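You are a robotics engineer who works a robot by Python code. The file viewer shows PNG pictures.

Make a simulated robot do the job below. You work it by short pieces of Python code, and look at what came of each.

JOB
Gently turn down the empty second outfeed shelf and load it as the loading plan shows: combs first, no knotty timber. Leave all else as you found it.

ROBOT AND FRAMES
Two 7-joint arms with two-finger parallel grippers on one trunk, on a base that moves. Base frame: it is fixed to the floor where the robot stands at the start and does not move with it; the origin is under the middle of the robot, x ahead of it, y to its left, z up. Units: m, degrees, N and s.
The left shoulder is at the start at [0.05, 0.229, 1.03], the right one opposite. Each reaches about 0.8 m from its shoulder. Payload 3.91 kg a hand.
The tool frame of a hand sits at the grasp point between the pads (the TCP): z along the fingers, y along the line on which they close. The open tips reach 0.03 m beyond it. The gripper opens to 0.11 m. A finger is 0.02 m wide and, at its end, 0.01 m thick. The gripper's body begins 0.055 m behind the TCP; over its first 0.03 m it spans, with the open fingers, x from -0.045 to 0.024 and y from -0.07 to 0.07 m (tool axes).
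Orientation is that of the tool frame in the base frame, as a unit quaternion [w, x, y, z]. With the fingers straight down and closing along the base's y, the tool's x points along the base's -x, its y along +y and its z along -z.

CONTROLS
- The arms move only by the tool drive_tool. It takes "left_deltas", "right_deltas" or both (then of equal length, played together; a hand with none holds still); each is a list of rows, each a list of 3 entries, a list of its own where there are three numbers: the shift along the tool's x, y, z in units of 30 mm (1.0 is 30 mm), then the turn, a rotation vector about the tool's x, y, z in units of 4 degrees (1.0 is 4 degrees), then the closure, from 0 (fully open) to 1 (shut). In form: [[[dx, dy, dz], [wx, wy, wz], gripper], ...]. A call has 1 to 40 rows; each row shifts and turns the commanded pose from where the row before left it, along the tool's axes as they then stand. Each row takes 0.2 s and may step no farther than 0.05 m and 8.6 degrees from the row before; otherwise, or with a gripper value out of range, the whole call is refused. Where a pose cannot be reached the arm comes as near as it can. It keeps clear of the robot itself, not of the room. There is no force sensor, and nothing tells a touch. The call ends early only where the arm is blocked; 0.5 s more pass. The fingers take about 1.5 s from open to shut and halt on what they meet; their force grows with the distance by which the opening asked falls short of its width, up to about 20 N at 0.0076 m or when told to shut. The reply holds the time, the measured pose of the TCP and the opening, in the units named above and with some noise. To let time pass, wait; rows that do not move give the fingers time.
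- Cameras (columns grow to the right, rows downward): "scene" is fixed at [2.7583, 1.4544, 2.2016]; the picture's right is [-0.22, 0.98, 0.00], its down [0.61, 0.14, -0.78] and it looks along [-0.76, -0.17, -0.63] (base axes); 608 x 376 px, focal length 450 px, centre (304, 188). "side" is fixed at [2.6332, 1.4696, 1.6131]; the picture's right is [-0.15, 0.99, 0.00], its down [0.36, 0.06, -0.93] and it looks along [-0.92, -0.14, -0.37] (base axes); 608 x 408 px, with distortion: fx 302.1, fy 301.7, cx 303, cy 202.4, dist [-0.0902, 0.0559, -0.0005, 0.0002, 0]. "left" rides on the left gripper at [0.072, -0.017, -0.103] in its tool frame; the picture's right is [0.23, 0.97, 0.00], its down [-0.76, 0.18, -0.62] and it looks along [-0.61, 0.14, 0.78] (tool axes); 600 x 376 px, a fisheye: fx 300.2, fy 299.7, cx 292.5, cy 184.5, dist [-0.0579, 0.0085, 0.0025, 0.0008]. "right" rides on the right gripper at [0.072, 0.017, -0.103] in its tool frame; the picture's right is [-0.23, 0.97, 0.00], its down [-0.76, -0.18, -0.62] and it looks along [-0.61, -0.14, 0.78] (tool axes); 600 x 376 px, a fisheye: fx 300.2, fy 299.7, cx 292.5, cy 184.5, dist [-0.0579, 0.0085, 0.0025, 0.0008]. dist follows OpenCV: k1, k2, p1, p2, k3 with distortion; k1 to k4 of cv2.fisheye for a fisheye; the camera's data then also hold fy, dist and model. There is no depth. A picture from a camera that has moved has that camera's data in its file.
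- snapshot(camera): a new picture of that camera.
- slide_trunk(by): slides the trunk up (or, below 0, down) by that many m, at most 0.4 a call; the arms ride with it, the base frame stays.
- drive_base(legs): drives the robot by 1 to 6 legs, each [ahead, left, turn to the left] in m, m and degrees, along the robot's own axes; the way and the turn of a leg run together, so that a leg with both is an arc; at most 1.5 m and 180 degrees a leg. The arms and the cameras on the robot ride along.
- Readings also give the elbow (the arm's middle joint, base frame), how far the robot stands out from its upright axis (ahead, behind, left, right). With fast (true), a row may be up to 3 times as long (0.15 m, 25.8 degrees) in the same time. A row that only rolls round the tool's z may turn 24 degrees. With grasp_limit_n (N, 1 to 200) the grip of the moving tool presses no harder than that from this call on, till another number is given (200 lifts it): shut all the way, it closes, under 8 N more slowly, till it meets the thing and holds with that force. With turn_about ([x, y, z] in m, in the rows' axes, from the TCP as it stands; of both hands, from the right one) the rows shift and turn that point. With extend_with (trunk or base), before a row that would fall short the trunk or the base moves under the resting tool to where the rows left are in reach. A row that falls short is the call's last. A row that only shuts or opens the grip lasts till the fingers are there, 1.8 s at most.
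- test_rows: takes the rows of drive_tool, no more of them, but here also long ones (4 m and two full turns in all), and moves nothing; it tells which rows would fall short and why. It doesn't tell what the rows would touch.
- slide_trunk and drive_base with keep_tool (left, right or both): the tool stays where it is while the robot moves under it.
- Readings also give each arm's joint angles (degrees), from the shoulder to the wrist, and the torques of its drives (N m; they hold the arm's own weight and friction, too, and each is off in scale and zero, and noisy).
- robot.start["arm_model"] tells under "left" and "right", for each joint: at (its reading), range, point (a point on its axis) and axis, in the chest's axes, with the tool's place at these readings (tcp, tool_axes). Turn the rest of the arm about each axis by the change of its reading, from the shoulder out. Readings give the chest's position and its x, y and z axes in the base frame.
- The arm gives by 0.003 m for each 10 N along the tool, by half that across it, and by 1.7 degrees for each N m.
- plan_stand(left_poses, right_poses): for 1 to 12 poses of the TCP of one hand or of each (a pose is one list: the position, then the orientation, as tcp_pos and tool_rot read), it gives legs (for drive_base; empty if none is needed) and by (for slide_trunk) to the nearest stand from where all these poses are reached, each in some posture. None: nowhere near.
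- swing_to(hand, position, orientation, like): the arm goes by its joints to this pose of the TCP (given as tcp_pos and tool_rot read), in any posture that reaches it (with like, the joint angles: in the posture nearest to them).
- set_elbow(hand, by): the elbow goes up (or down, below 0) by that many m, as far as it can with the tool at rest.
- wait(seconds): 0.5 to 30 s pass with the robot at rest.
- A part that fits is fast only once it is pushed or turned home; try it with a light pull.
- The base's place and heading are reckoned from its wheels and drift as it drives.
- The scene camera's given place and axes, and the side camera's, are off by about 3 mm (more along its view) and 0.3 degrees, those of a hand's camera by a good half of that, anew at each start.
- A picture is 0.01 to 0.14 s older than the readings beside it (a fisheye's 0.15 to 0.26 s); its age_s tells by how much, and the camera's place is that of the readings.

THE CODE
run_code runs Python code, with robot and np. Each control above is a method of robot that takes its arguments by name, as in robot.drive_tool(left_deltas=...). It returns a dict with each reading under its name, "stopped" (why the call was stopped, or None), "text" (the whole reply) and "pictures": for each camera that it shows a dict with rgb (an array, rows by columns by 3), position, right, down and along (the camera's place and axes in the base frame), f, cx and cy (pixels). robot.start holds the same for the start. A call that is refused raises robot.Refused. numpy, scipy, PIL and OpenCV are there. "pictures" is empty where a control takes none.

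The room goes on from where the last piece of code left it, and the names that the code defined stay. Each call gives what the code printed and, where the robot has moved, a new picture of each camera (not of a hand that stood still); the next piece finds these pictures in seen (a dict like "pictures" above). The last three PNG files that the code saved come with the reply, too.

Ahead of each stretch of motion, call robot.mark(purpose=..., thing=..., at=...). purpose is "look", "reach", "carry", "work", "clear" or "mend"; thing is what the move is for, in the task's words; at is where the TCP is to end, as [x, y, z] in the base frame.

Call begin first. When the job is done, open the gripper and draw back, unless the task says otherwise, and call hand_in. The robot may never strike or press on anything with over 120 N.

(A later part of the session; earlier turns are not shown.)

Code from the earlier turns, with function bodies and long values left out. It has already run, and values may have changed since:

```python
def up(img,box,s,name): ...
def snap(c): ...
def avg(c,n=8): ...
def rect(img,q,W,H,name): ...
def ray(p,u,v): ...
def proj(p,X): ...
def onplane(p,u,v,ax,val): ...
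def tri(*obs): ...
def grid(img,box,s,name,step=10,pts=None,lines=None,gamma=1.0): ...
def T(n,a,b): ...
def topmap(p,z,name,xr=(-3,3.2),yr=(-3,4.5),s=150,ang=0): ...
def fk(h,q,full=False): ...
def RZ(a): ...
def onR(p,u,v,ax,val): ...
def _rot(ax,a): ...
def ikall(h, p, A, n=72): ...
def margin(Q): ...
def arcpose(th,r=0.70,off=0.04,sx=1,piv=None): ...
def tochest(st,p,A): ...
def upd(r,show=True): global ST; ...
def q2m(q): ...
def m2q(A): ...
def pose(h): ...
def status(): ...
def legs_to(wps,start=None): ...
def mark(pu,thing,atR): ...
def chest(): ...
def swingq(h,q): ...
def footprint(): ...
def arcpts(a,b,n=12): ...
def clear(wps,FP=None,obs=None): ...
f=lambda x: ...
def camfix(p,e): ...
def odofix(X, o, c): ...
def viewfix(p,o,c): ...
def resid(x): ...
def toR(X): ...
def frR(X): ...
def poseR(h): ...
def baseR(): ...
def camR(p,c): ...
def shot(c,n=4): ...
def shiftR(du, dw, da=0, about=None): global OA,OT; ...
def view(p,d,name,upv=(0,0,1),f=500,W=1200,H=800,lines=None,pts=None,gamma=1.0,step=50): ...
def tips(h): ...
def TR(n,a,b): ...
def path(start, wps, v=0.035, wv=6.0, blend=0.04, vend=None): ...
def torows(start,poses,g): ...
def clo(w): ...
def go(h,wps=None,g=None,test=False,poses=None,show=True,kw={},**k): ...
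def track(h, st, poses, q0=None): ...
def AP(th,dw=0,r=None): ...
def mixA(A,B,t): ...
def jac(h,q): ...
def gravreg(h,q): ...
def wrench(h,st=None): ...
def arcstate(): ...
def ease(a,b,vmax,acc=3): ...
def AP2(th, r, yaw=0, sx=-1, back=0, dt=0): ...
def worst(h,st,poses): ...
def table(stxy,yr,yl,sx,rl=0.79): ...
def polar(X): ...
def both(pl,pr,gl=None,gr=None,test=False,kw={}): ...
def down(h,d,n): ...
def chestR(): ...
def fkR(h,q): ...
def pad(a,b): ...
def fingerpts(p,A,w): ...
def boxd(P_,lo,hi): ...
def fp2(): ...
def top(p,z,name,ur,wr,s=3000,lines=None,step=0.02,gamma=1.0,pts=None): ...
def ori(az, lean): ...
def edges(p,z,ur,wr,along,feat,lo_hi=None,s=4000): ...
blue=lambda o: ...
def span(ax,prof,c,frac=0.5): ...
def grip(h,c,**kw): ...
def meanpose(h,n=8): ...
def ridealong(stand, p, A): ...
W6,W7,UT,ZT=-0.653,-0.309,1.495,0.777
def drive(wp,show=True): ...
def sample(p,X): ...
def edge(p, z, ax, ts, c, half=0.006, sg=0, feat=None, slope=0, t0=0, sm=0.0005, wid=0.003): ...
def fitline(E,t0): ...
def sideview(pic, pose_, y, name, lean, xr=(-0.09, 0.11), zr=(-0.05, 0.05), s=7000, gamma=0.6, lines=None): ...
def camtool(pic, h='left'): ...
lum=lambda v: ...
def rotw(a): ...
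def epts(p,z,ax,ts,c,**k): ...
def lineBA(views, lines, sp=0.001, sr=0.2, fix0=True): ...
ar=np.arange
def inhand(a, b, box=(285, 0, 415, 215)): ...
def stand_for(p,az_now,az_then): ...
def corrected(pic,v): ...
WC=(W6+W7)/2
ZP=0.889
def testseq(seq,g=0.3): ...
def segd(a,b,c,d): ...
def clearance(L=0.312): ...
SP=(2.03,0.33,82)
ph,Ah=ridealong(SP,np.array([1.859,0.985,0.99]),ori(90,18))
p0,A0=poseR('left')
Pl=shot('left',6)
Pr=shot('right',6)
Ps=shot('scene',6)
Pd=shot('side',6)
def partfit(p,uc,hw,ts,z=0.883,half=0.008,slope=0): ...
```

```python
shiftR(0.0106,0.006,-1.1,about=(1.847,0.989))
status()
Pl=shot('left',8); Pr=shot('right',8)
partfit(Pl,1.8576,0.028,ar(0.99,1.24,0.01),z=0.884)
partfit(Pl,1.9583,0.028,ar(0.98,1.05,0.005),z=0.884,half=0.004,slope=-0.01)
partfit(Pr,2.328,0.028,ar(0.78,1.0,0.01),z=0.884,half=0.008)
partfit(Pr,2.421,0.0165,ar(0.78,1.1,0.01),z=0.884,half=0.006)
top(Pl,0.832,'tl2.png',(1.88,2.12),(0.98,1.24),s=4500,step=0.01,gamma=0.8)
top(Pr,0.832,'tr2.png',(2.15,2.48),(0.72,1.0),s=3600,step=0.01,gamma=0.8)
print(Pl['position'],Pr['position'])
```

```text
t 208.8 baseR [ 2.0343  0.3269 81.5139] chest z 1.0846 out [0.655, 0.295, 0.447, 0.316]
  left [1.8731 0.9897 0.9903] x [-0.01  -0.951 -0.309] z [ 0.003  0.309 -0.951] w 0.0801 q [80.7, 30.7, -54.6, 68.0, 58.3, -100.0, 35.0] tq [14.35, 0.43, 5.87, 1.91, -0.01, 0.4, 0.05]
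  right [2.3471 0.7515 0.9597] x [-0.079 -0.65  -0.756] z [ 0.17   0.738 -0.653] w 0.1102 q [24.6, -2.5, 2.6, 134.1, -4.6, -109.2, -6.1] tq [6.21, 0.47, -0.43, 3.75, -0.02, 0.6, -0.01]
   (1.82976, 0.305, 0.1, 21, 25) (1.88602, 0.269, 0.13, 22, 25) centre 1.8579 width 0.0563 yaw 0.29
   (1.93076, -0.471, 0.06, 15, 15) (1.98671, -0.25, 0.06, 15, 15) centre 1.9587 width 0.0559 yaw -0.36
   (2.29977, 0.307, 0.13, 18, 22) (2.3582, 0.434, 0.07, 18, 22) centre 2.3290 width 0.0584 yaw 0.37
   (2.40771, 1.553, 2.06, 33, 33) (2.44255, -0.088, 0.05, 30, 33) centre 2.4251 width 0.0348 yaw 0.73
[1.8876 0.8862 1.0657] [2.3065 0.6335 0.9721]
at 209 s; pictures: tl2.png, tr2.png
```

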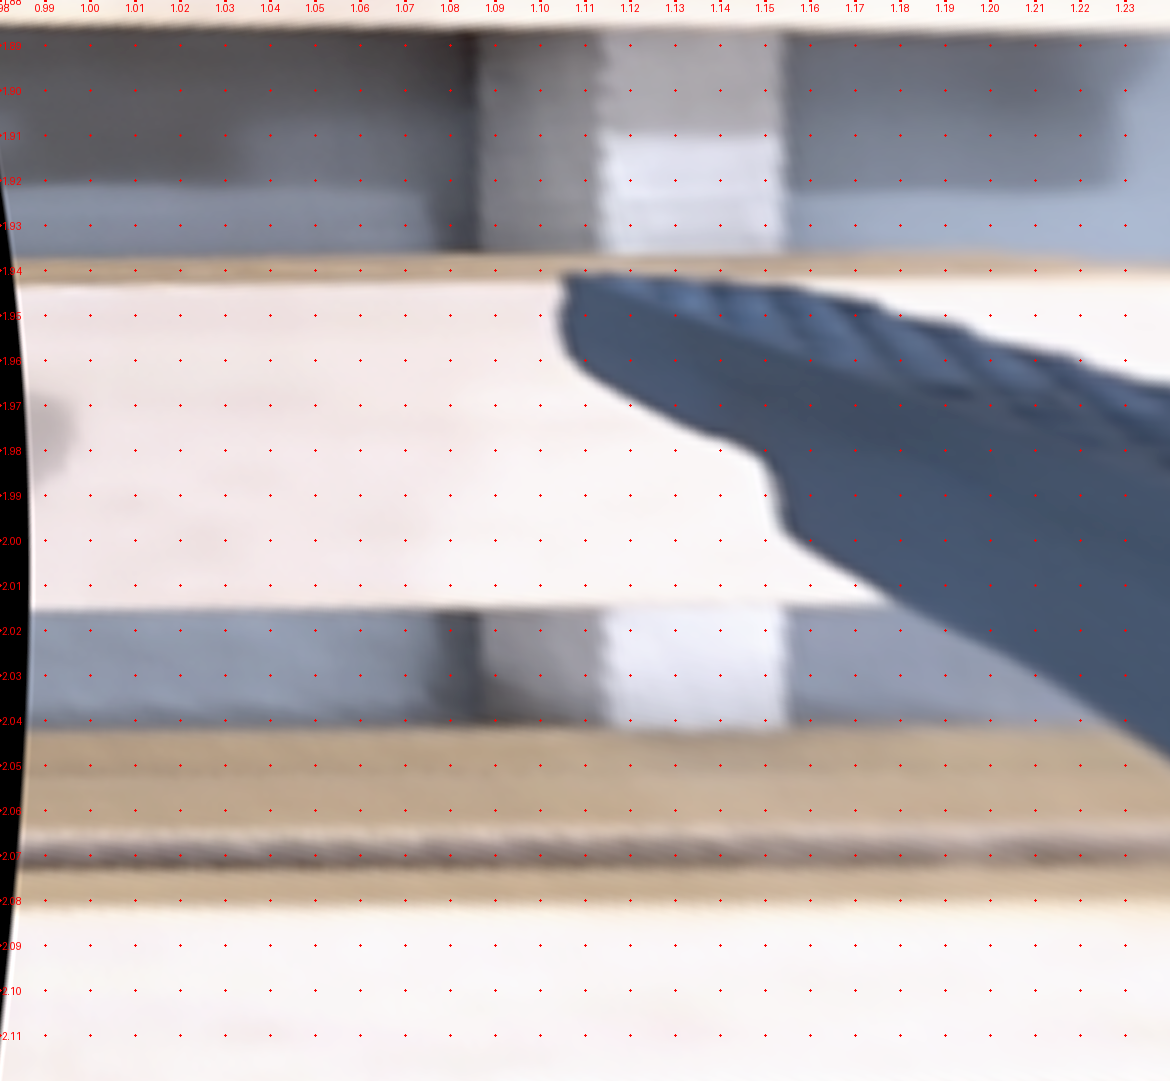

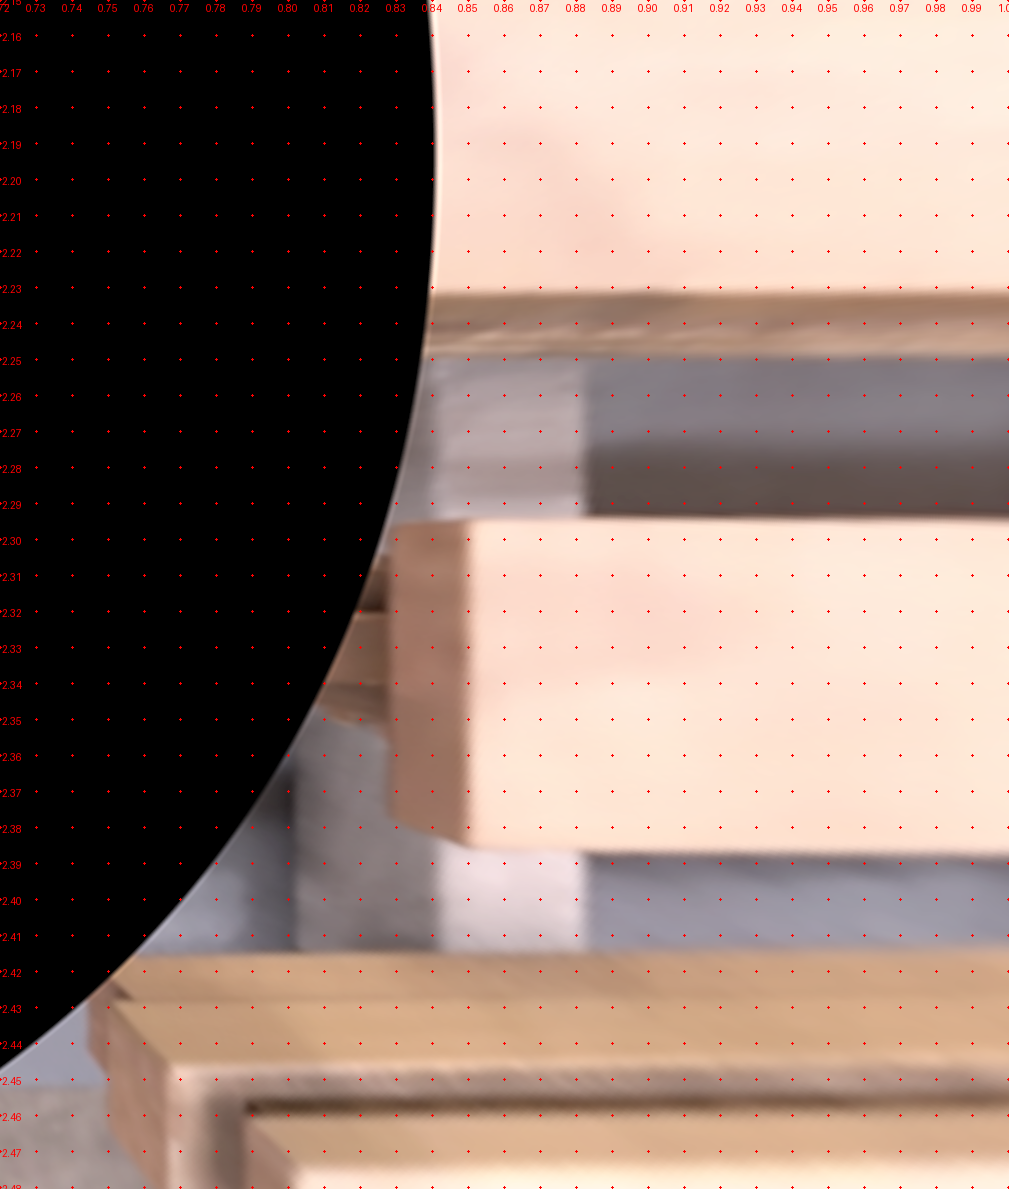

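```python
Ag=ori(89.7,12); pg=np.array([1.8579,0.993,ZP])
mark('reach','first stile',pg)
go('left',[(pg+[0,0,0.045],Ag),(pg,Ag,0.6)],v=0.03)
clearance(); wrench('left')
Pl2=shot('left',6)
partfit(Pl2,1.8579,0.028,ar(1.02,1.09,0.005),z=0.884,half=0.006)
top(Pl2,0.884,'tl.png',(1.78,1.96),(0.92,1.12),s=5500,step=0.01)
print(Pl2['position'])
```

```text
t 211.5 baseR [ 2.0345  0.327  81.5139] chest z 1.0846 out [0.663, 0.295, 0.445, 0.316]
  left [1.8581 0.9913 0.8895] x [-0.011 -0.977 -0.215] z [ 0.002  0.215 -0.977] w 0.0801 q [71.8, 30.7, -55.4, 63.1, 57.4, -93.6, 31.4] tq [14.67, 1.02, 5.84, 1.68, -0.02, 0.25, -0.03]
  right [2.3476 0.7519 0.9595] x [-0.079 -0.65  -0.756] z [ 0.17   0.738 -0.653] w 0.1102 q [24.6, -2.5, 2.6, 134.1, -4.6, -109.2, -6.1] tq [6.12, 0.12, -0.05, 3.21, 0.06, 0.54, -0.02]
  miss [ 0.0002 -0.0017  0.0005] ang [ 0.43  0.   -0.34] 
  elbow [1.711 0.693 1.011] forearm-part 0.170 upper-part 0.186
  force on hand room [ 0.8 -1.2 -0.5] tool [ 1.2 -0.8  0.3] moment tool [-0.64 -0.37 -0.02]
   (1.83343, -4.236, 1.45, 15, 15) (1.88569, 3.404, 0.5, 11, 15) centre 1.8596 width 0.0523 yaw -0.42
[1.8732 0.8985 0.9754]
at 212 s; pictures: scene, left, side, tl.png
```

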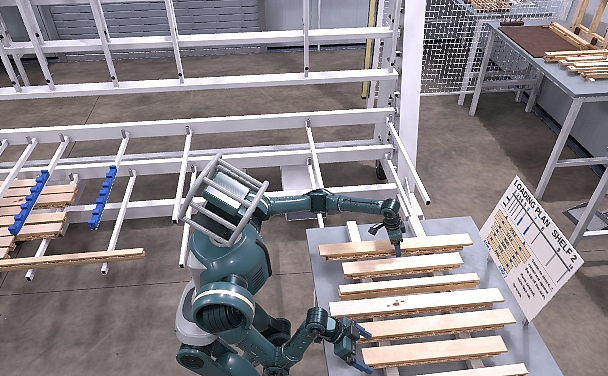

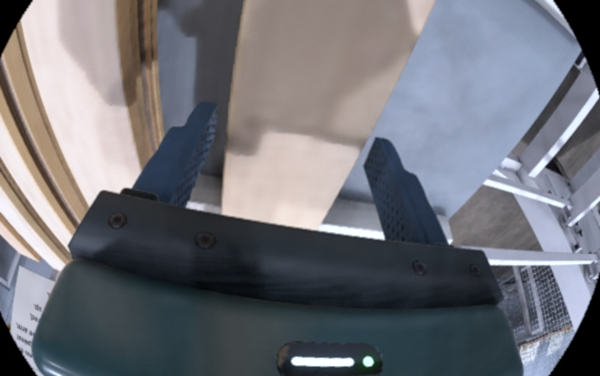

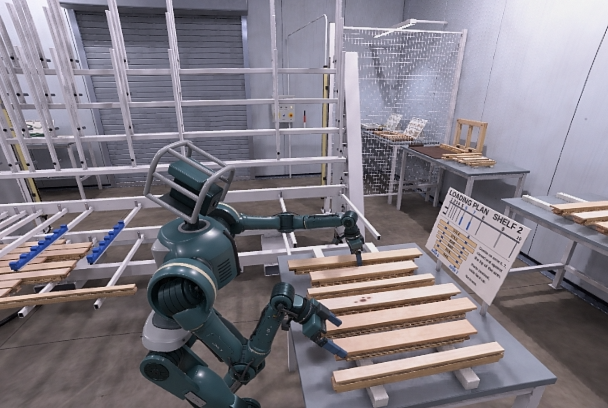

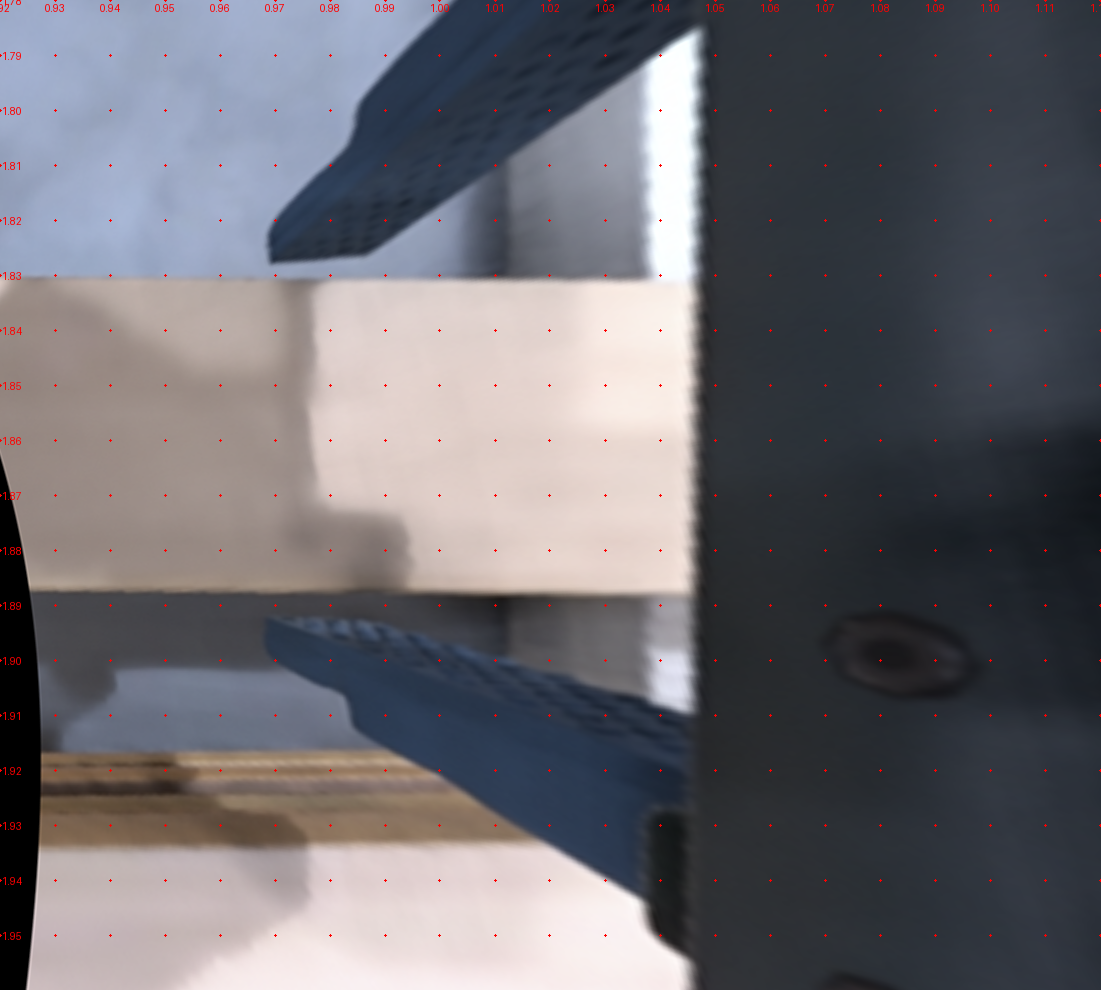

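```python
mark('reach','first stile',pg)
grip('left',1.0)
status()
p0,A0=poseR('left')
mark('carry','first stile',[1.096,WC,0.834])
go('left',[(p0+[0,0,0.02],A0,0.5),(p0+[0,-0.005,0.085],A0)],v=0.03)
clearance(); wrench('left')
Pl3=shot('left',6); Pd=shot('side',4)
p1,A1=poseR('left'); zt=p1[2]-0.0025
top(Pl3,zt,'tl.png',(1.78,1.96),(0.92,1.12),s=4500,step=0.01)
grid(Pd['rgb'],(260,180,460,300),6,'g.png',step=20,lines=[proj(Pd,np.array([[p1[0]+.028,p1[1]+.003-.312,zt],[p1[0]+.028,p1[1]+.003+.312,zt]]))])
```

```text
grip 0.0559
t 212.7 baseR [ 2.0345  0.327  81.5139] chest z 1.085 out [0.664, 0.295, 0.444, 0.316]
  left [1.8587 0.9915 0.8892] x [-0.005 -0.978 -0.207] z [ 0.     0.207 -0.978] w 0.0559 q [72.0, 30.4, -55.3, 62.5, 57.5, -93.9, 31.5] tq [14.94, 0.98, 5.54, 1.94, -0.12, 0.17, 0.04]
  right [2.3476 0.7519 0.9595] x [-0.079 -0.65  -0.756] z [ 0.17   0.738 -0.653] w 0.1102 q [24.6, -2.5, 2.6, 134.1, -4.6, -109.2, -6.1] tq [6.05, -0.39, -0.46, 3.47, 0.06, 0.6, -0.03]
t 214.5 baseR [ 2.0345  0.3271 81.5139] chest z 1.085 out [0.659, 0.295, 0.445, 0.316]
  left [1.8556 0.9857 0.9724] x [-0.005 -0.978 -0.208] z [ 0.002  0.208 -0.978] w 0.0559 q [81.0, 30.6, -55.5, 62.6, 61.2, -101.8, 31.7] tq [18.63, -0.22, 7.32, 2.09, -0.22, 0.39, 0.08]
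  right [2.3477 0.754  0.9598] x [-0.079 -0.65  -0.756] z [ 0.17   0.738 -0.653] w 0.1102 q [24.5, -2.5, 2.6, 134.1, -4.6, -109.1, -6.1] tq [6.5, -0.64, -0.51, 3.61, 0.08, 0.48, 0.0]
  miss [-0.0031 -0.0008 -0.0018] ang [ 0.07 -0.09 -0.01] 
  elbow [1.717 0.703 1.051] forearm-part 0.147 upper-part 0.148
  force on hand room [-0.4 -1.2 -7.5] tool [2.7 0.4 7.1] moment tool [-0.37 -0.43  0.08]
at 214 s; pictures: scene, left, side, tl.png, g.png
```

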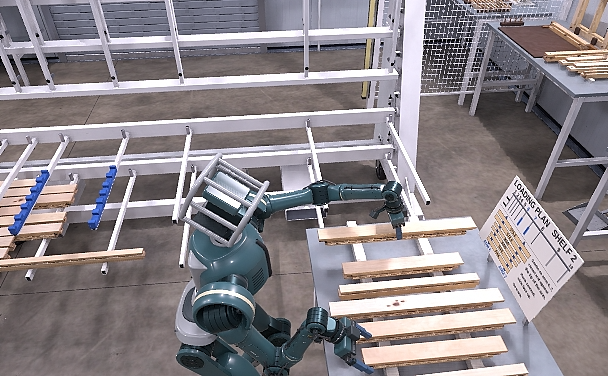

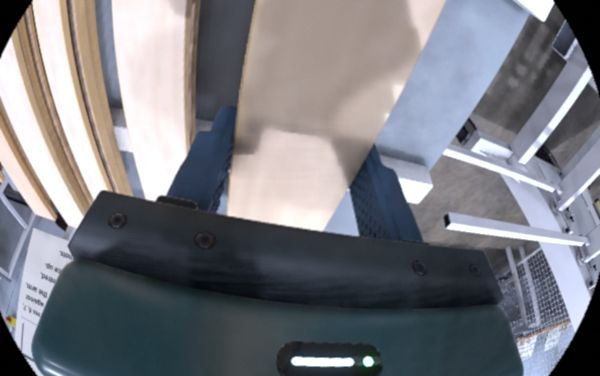

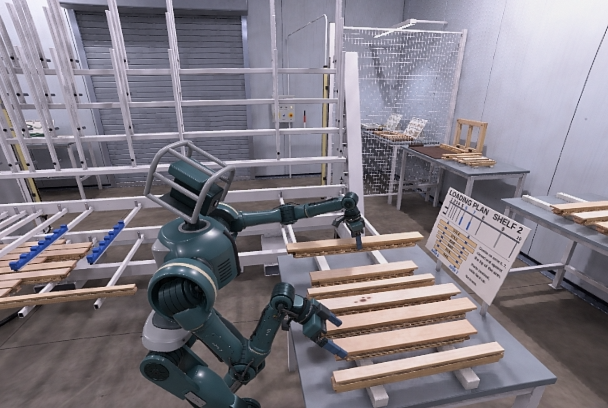

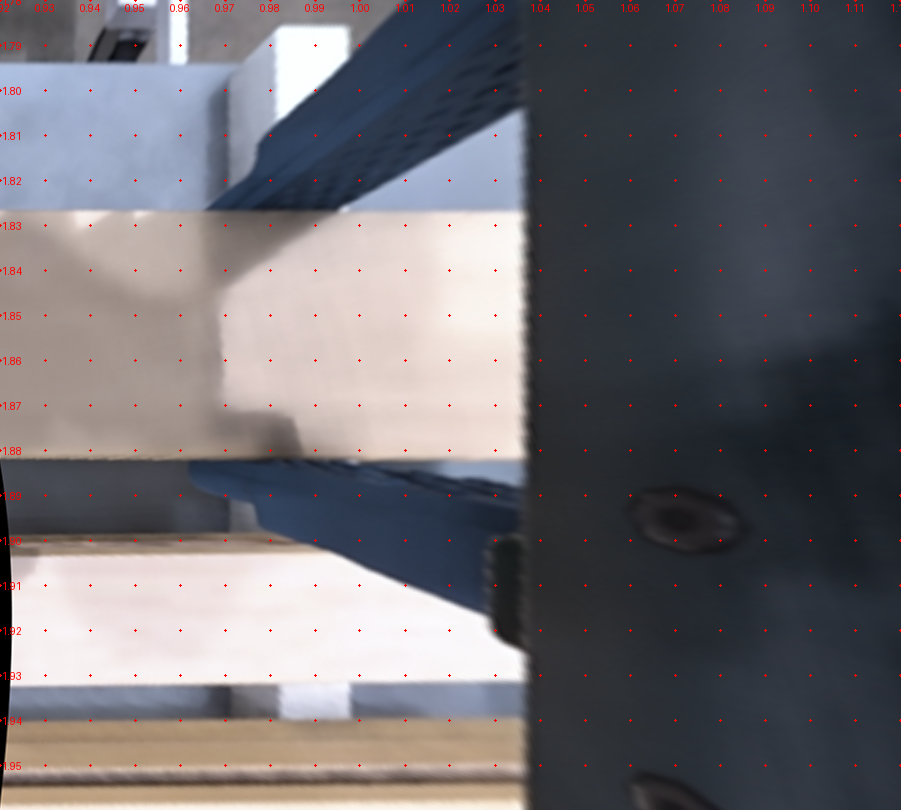

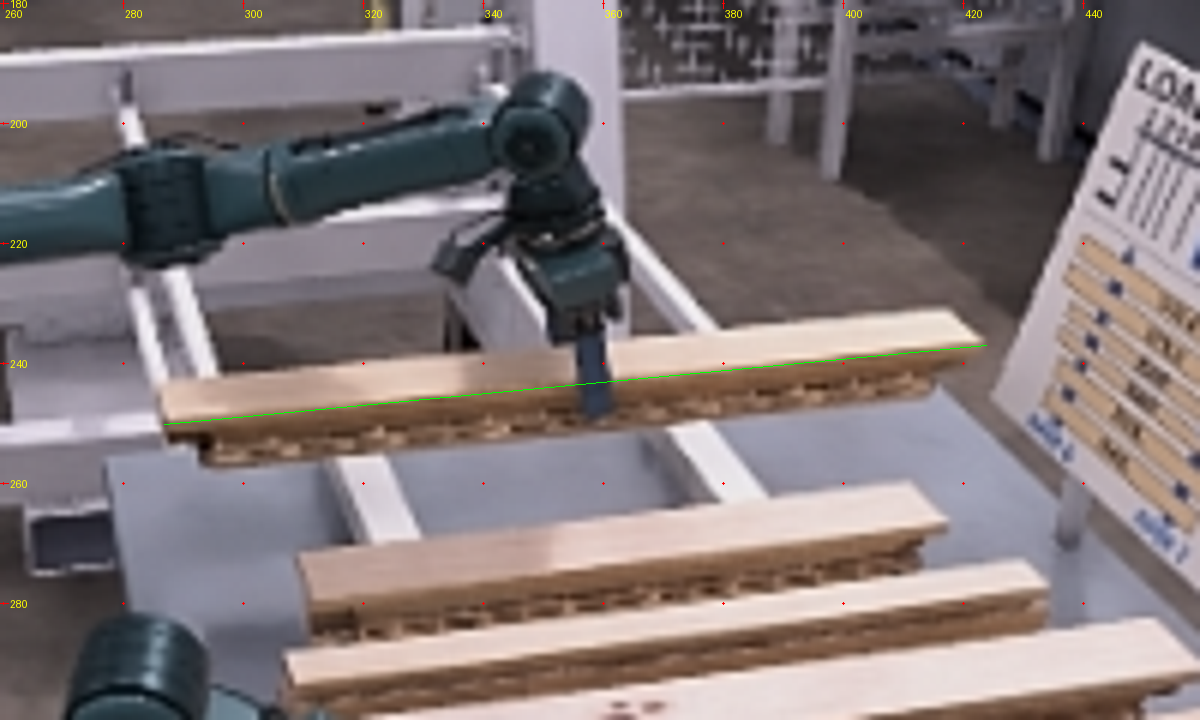

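```python
SD=(1.872,-0.24,130)
print(np.round(arcpts(tuple(baseR()),SD,7),3))
mark('carry','first stile',[1.096,WC,0.834])
drive([SD]); clearance()
Ps=shot('scene',6); Pd=shot('side',6); Pl=shot('left',6)
top(Pl,ZT,'tl.png',(0.75,1.65),(-0.15,0.85),s=1100,step=0.05)
grid(Ps['rgb'],(0,60,304,376),3.5,'g.png',step=20)
```

```text
[[  2.035   0.327  81.514]
 [  1.975   0.245  89.596]
 [  1.927   0.156  97.677]
 [  1.892   0.061 105.759]
 [  1.871  -0.038 113.841]
 [  1.865  -0.139 121.922]
 [  1.872  -0.24  130.004]]
t 218.0 baseR [  1.874   -0.2403 130.3139] chest z 1.0853 out [0.659, 0.295, 0.445, 0.316]
  left [1.2557 0.0571 0.9727] x [ 0.735 -0.646 -0.209] z [-0.157  0.138 -0.978] w 0.0559 q [80.9, 30.6, -55.5, 62.6, 61.2, -101.7, 31.7] tq [19.13, -0.24, 7.03, 2.58, -0.19, 0.3, -0.04]
  right [1.7549 0.2745 0.9587] x [ 0.44  -0.486 -0.755] z [-0.445  0.613 -0.653] w 0.1102 q [24.6, -2.5, 2.6, 134.1, -4.6, -109.2, -6.1] tq [6.23, -0.19, -0.01, 3.57, 0.14, 0.55, -0.06]
  elbow [ 1.375 -0.237  1.053] forearm-part 0.149 upper-part 0.151
at 218 s; pictures: scene, right, left, side, tl.png, g.png
```

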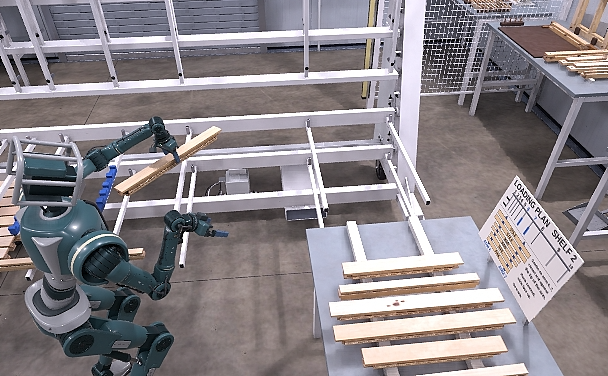

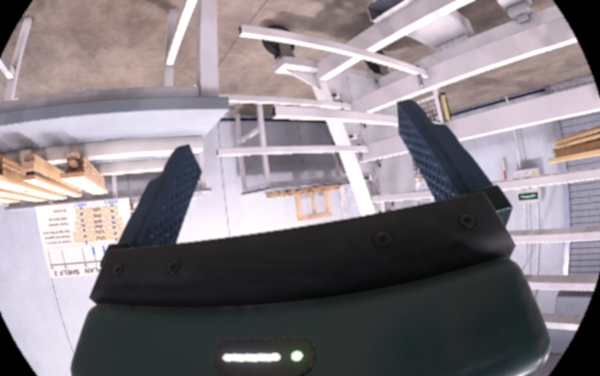

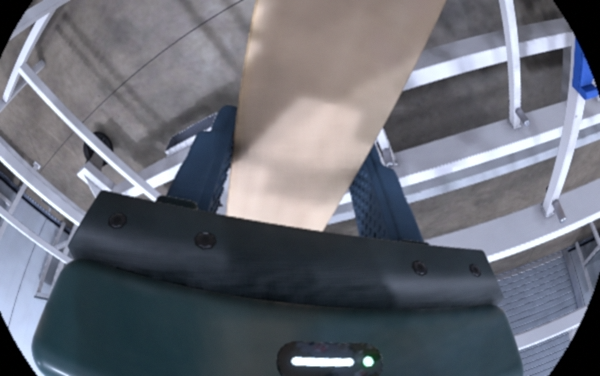

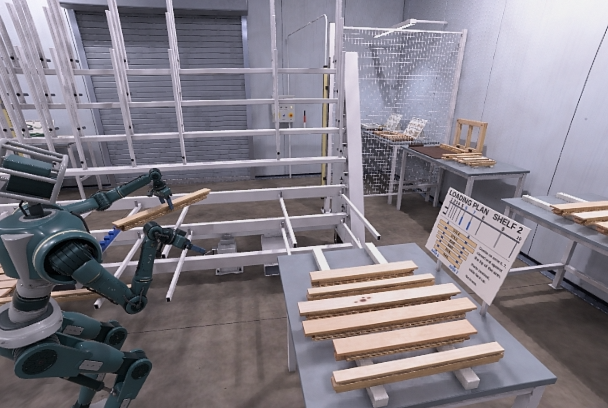

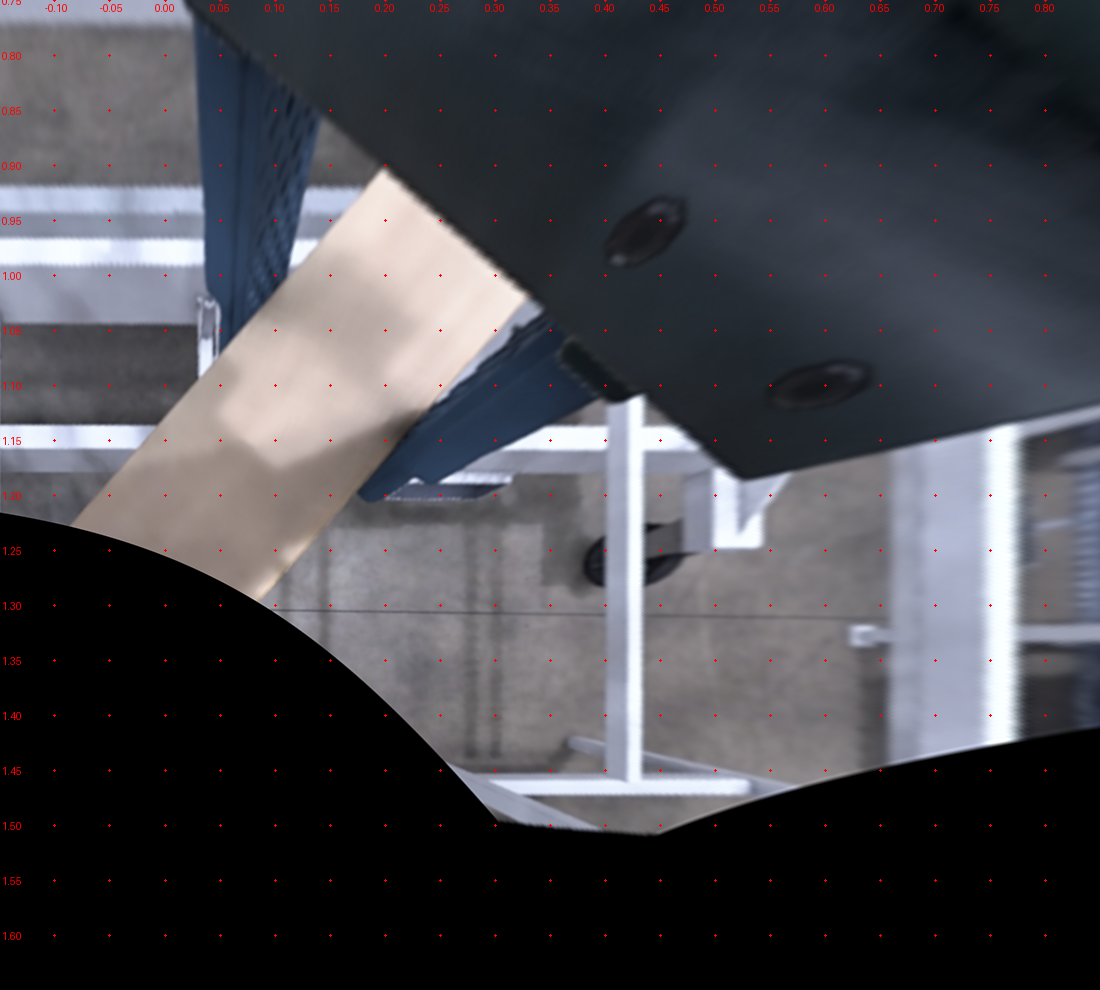

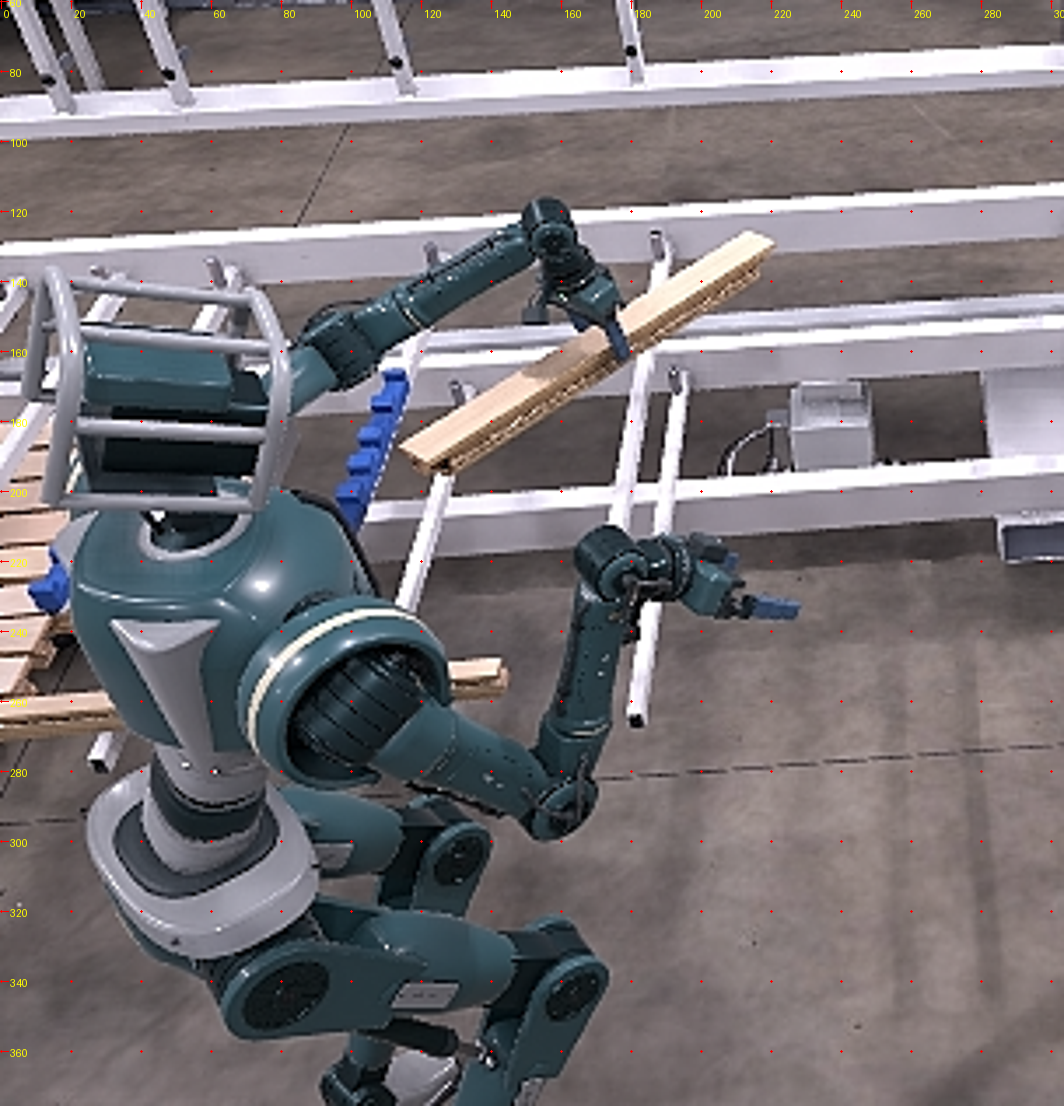

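```python
top(Pl,ZT,'tl.png',(0.7,1.3),(-0.45,0.25),s=1700,step=0.05)
p0,A0=poseR('left')
Ah=ori(90,12); ph=np.array([1.096,WC-0.003,0.925])
go('left',[(ph,Ah)],test=True,v=0.04)
go('left',[(ph,Ah),(ph-[0,0,0.095],Ah)],test=True,v=0.04)
```

```text
18 rows: every row is in reach
20 rows: every row is in reach
at 218 s; pictures: scene, side, tl.png
```

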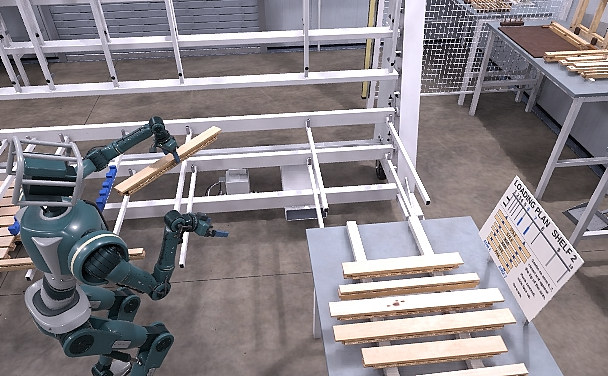

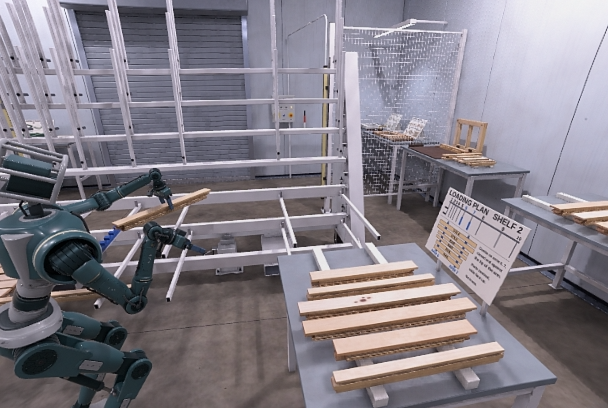

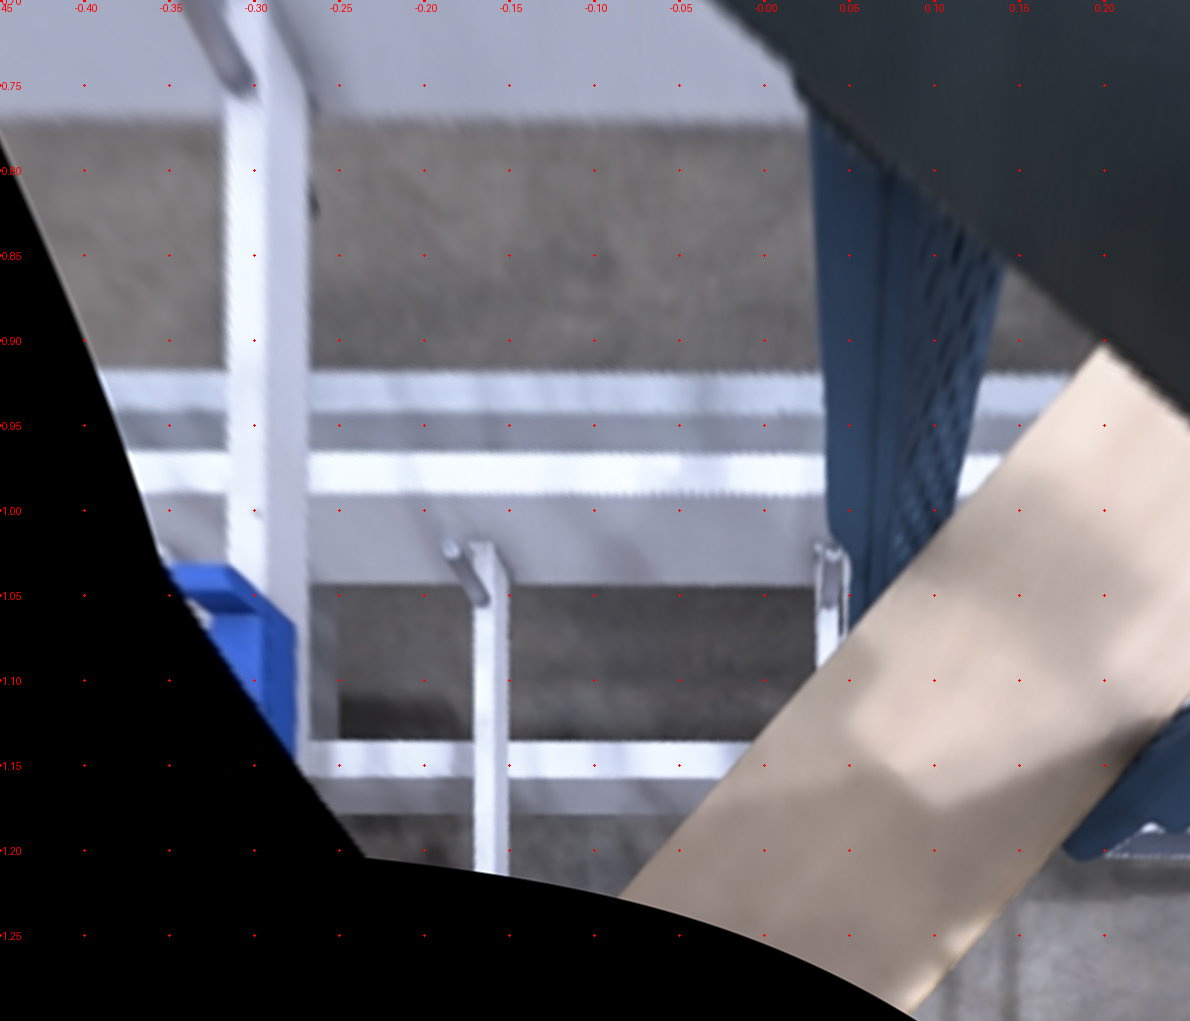

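```python
ph=np.array([1.096,WC+0.001,0.92]); Ah=ori(89.8,12)
mark('carry','first stile',[1.096,WC,0.834])
go('left',[(ph,Ah)],v=0.04); clearance(); wrench('left')
Pl=shot('left',8); Ps=shot('scene',4); Pd=shot('side',4)
top(Pl,0.7985,'tl.png',(0.92,1.52),(-0.6,-0.2),s=2000,step=0.02)
print(Pl['position'])
```

```text
t 222.9 baseR [  1.874   -0.2408 130.3139] chest z 1.0854 out [0.499, 0.295, 0.822, 0.315]
  left [ 1.0975 -0.4801  0.9184] x [-0.002 -0.979 -0.206] z [ 0.005  0.206 -0.979] w 0.0559 q [57.4, 82.3, -38.8, 37.4, 84.5, -97.7, -86.7] tq [7.08, 9.9, 5.8, 1.8, 0.4, 0.0, -0.1]
  right [1.7551 0.2742 0.9593] x [ 0.437 -0.484 -0.758] z [-0.447  0.615 -0.65 ] w 0.1102 q [24.6, -2.5, 2.6, 134.1, -4.6, -109.2, -6.1] tq [6.19, -0.19, -0.43, 3.79, 0.08, 0.6, -0.06]
  miss [ 0.0015 -0.0001 -0.0016] ang [-0.11 -0.28  0.02] 
  elbow [ 1.397 -0.509  1.07 ] forearm-part 0.185 upper-part 0.336
  force on hand room [-0.3  0.3 -6.7] tool [1.1 0.4 6.6] moment tool [ 0.02  0.53 -0.1 ]
[ 1.1134 -0.5719  1.005 ]
at 223 s; pictures: scene, left, side, tl.png
```

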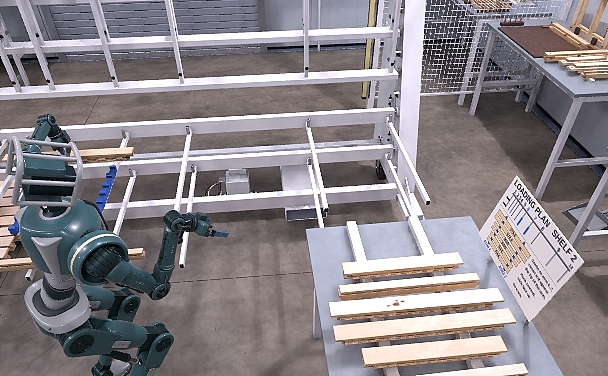

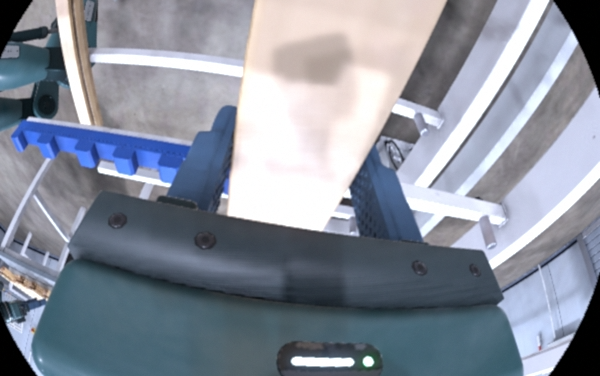

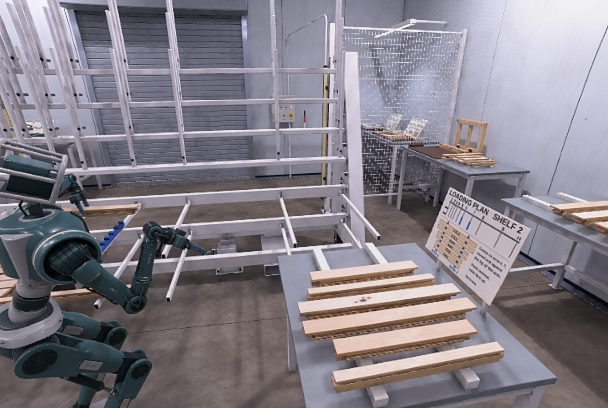

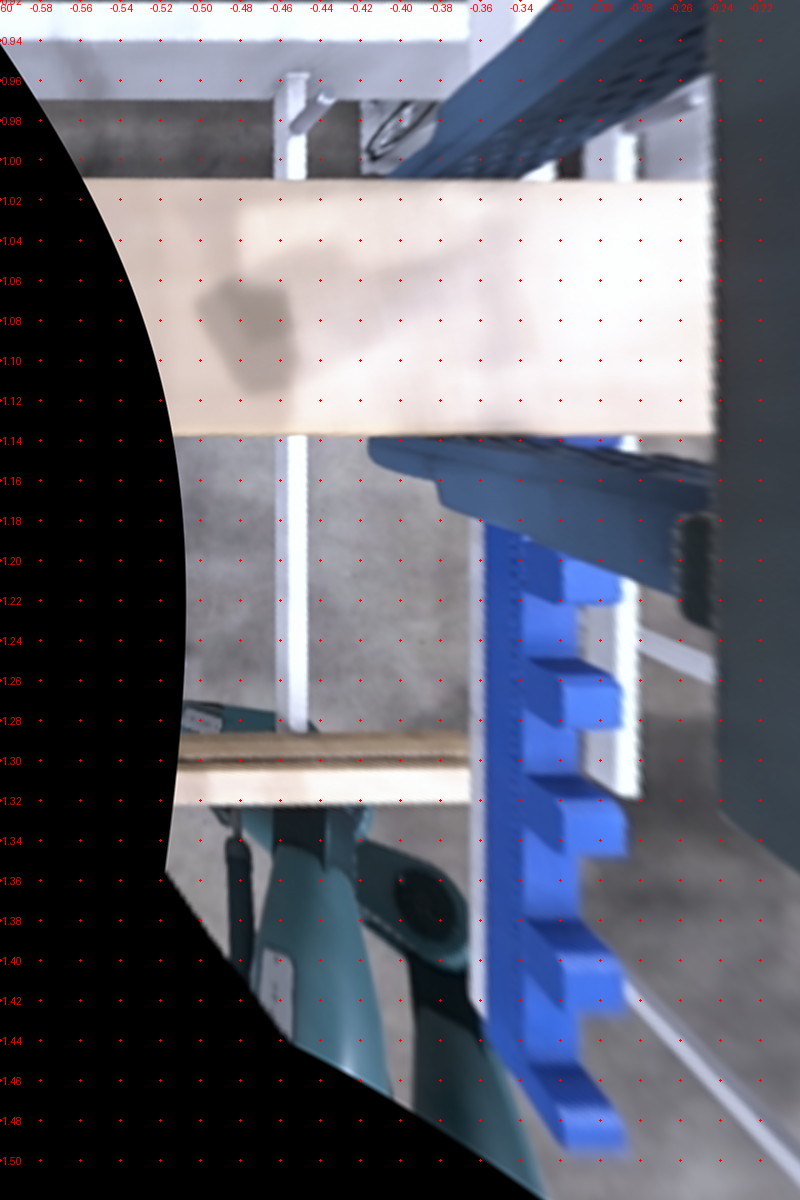

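```python
TEETH=1.2745+np.array([-0.1415,-0.063,0,0.063,0.1415])
def combfit(p,idx,wc=-0.305,ur=(1.2,1.42),du0=0,wline=None):
    # far (+u) edges of the tooth tops -> u offset at the camera; the comb's lower edge -> yaw
    E=[]
    for i in idx:
        sgn=1 if TEETH[i]>p['position'][0] else -1
        e=edge(p,0.7985,1,ar(wc+0.003,wc+0.0101,0.002),TEETH[i]+sgn*0.010+du0,half=0.008,sg=-sgn,feat=blue,wid=0.001)
        E.append((TEETH[i]+sgn*0.01,np.median(e[:,1])-TEETH[i]-sgn*0.01,e[:,2].mean()))
    E=np.array(E); print('  tooth edge offsets',E[:,0].round(4),(E[:,1]*1000).round(1),E[:,2].round(2))
    return E
def held(p,hw,dz=-0.0025):
    t,A=camtool(p); z=t[2]+dz; yaw=np.degrees(np.arctan2(A[1,1],-A[0,1]))
    ts=t[1]+np.r_[ar(-0.05,-0.025,0.003),ar(0.022,0.042,0.003)]; sl=np.tan(np.radians(yaw))
    a=fitline(edge(p,z,1,ts,t[0]-hw,half=0.006,slope=sl,t0=t[1]),t[1]); b=fitline(edge(p,z,1,ts,t[0]+hw,half=0.006,slope=sl,t0=t[1]),t[1])
    print('  held',a,b,'centre-TCP %.4f width %.4f yaw %.2f tool yaw %.2f'%((a[0]+b[0])/2-t[0],b[0]-a[0],(a[1]+b[1])/2,yaw)); return (a[0]+b[0])/2-t[0],(a[1]+b[1])/2
combfit(Pl,[1,2,3,4]); held(Pl,0.028); held(Pl3,0.028)
print('comb low edge',fitline(edge(Pl,0.7985,0,ar(1.19,1.42,0.005),-0.358,half=0.006,sg=1,feat=blue),1.27))
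print('tube low edge',fitline(edge(Pl,0.7985,0,np.r_[ar(1.19,1.28,0.005),ar(1.33,1.41,0.005)],-0.366,half=0.004,sg=1),1.27))
print('arm7 shelf1',fitline(edge(Pl,0.7985,0,np.r_[ar(0.99,1.005,0.005),ar(1.15,1.27,0.005)],-0.447,half=0.004,sg=-1),1.27))
print('beam',fitline(edge(Pl,0.7985,1,ar(-0.57,-0.38,0.01),0.97,half=0.005,sg=-1),-0.48),fitline(edge(Pl,0.7985,1,ar(-0.57,-0.38,0.01),0.94,half=0.005,sg=-1),-0.48))
print('bar',fitline(edge(Pl,0.7985,1,ar(-0.50,-0.38,0.005),1.322,half=0.005,sg=-1),-0.48))
top(Pl,0.7985,'tl.png',(1.16,1.52),(-0.40,-0.25),s=3300,step=0.01)
```

```text
tooth edge offsets [1.2215 1.2845 1.3475 1.426 ] [ 0.8 -0.2  0.5  0.4] [2.68 2.17 2.11 1.59]
  held (1.06911, 0.264, 0.06, 13, 16) (1.12555, 3.192, 0.43, 14, 16) centre-TCP 0.0003 width 0.0564 yaw 1.73 tool yaw 0.12
  held (1.82718, 0.187, 0.06, 16, 16) (1.88318, 2.145, 1.25, 16, 16) centre-TCP 0.0000 width 0.0560 yaw 1.17 tool yaw 0.26
comb low edge (-0.35766, 0.205, 0.14, 44, 46)
tube low edge (-0.36528, -0.008, 0.19, 32, 35)
arm7 shelf1 (-0.44644, 0.137, 0.05, 28, 28)
beam (0.96974, 0.11, 0.11, 14, 19) (0.94015, 0.144, 0.15, 18, 19)
bar (1.3224, -0.718, 0.14, 23, 24)
at 223 s; pictures: tl.png
```

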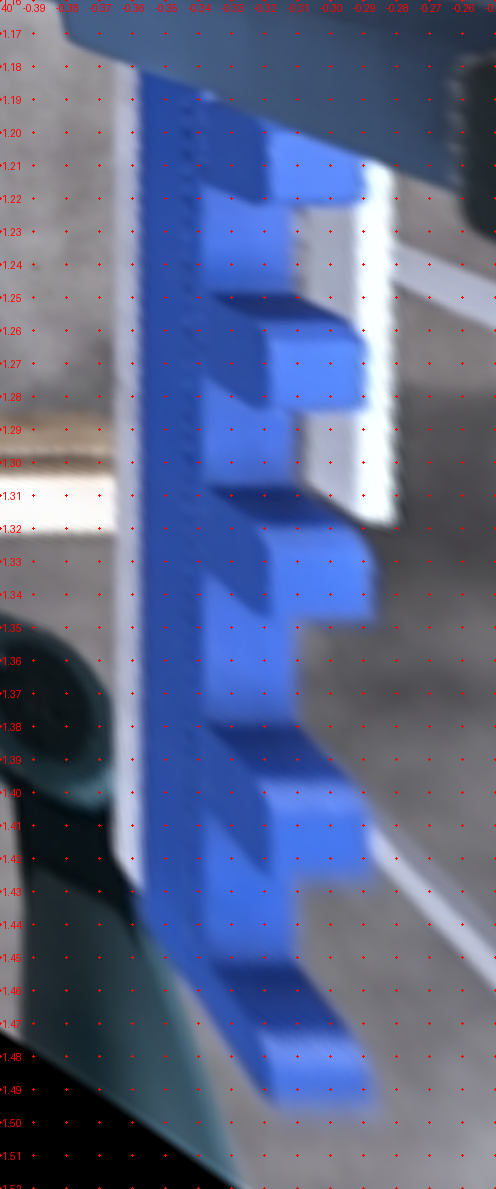

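```python
pd_=np.array([1.096,-0.477,0.833]); Ad=ori(89.9,12)
mark('carry','first stile',pd_)
go('left',[(pd_+[0,0,0.03],Ad),(pd_,Ad,0.4)],v=0.02); wrench('left')
Pl4=shot('left',8); Ps=shot('scene',4); Pd=shot('side',4)
held(Pl4,0.028)
top(Pl4,0.7985,'tl.png',(0.98,1.52),(-0.6,-0.25),s=2000,step=0.02)
grid(Ps['rgb'],(60,120,180,220),9,'g.png',step=20); grid(Pd['rgb'],(60,180,180,260),9,'g2.png',step=20)
```

```text
t 225.0 baseR [  1.874   -0.2408 130.3139] chest z 1.0835 out [0.499, 0.295, 0.82, 0.316]
  left [ 1.096  -0.4758  0.8364] x [-0.002 -0.977 -0.213] z [-0.005  0.213 -0.977] w 0.0559 q [48.5, 81.0, -49.9, 35.2, 99.8, -84.1, -89.5] tq [5.93, 11.2, 4.82, -0.36, 0.07, 0.11, -0.01]
  right [1.7556 0.2744 0.9593] x [ 0.437 -0.485 -0.758] z [-0.448  0.613 -0.65 ] w 0.1102 q [24.8, -2.5, 2.6, 134.1, -4.6, -109.4, -6.1] tq [5.61, 0.0, -0.43, 3.42, 0.09, 0.68, -0.05]
  miss [0.     0.0012 0.0034] ang [0.32 0.29 0.07] 
  force on hand room [ 0.2  0.9 -2.7] tool [-0.3 -0.3  2.8] moment tool [ 0.05  0.5  -0.01]
  held (1.06881, 0.073, 0.11, 14, 16) (1.12323, 0.069, 0.11, 11, 16) centre-TCP -0.0008 width 0.0544 yaw 0.07 tool yaw 0.08
at 225 s; pictures: scene, left, side, tl.png, g.png, g2.png
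```

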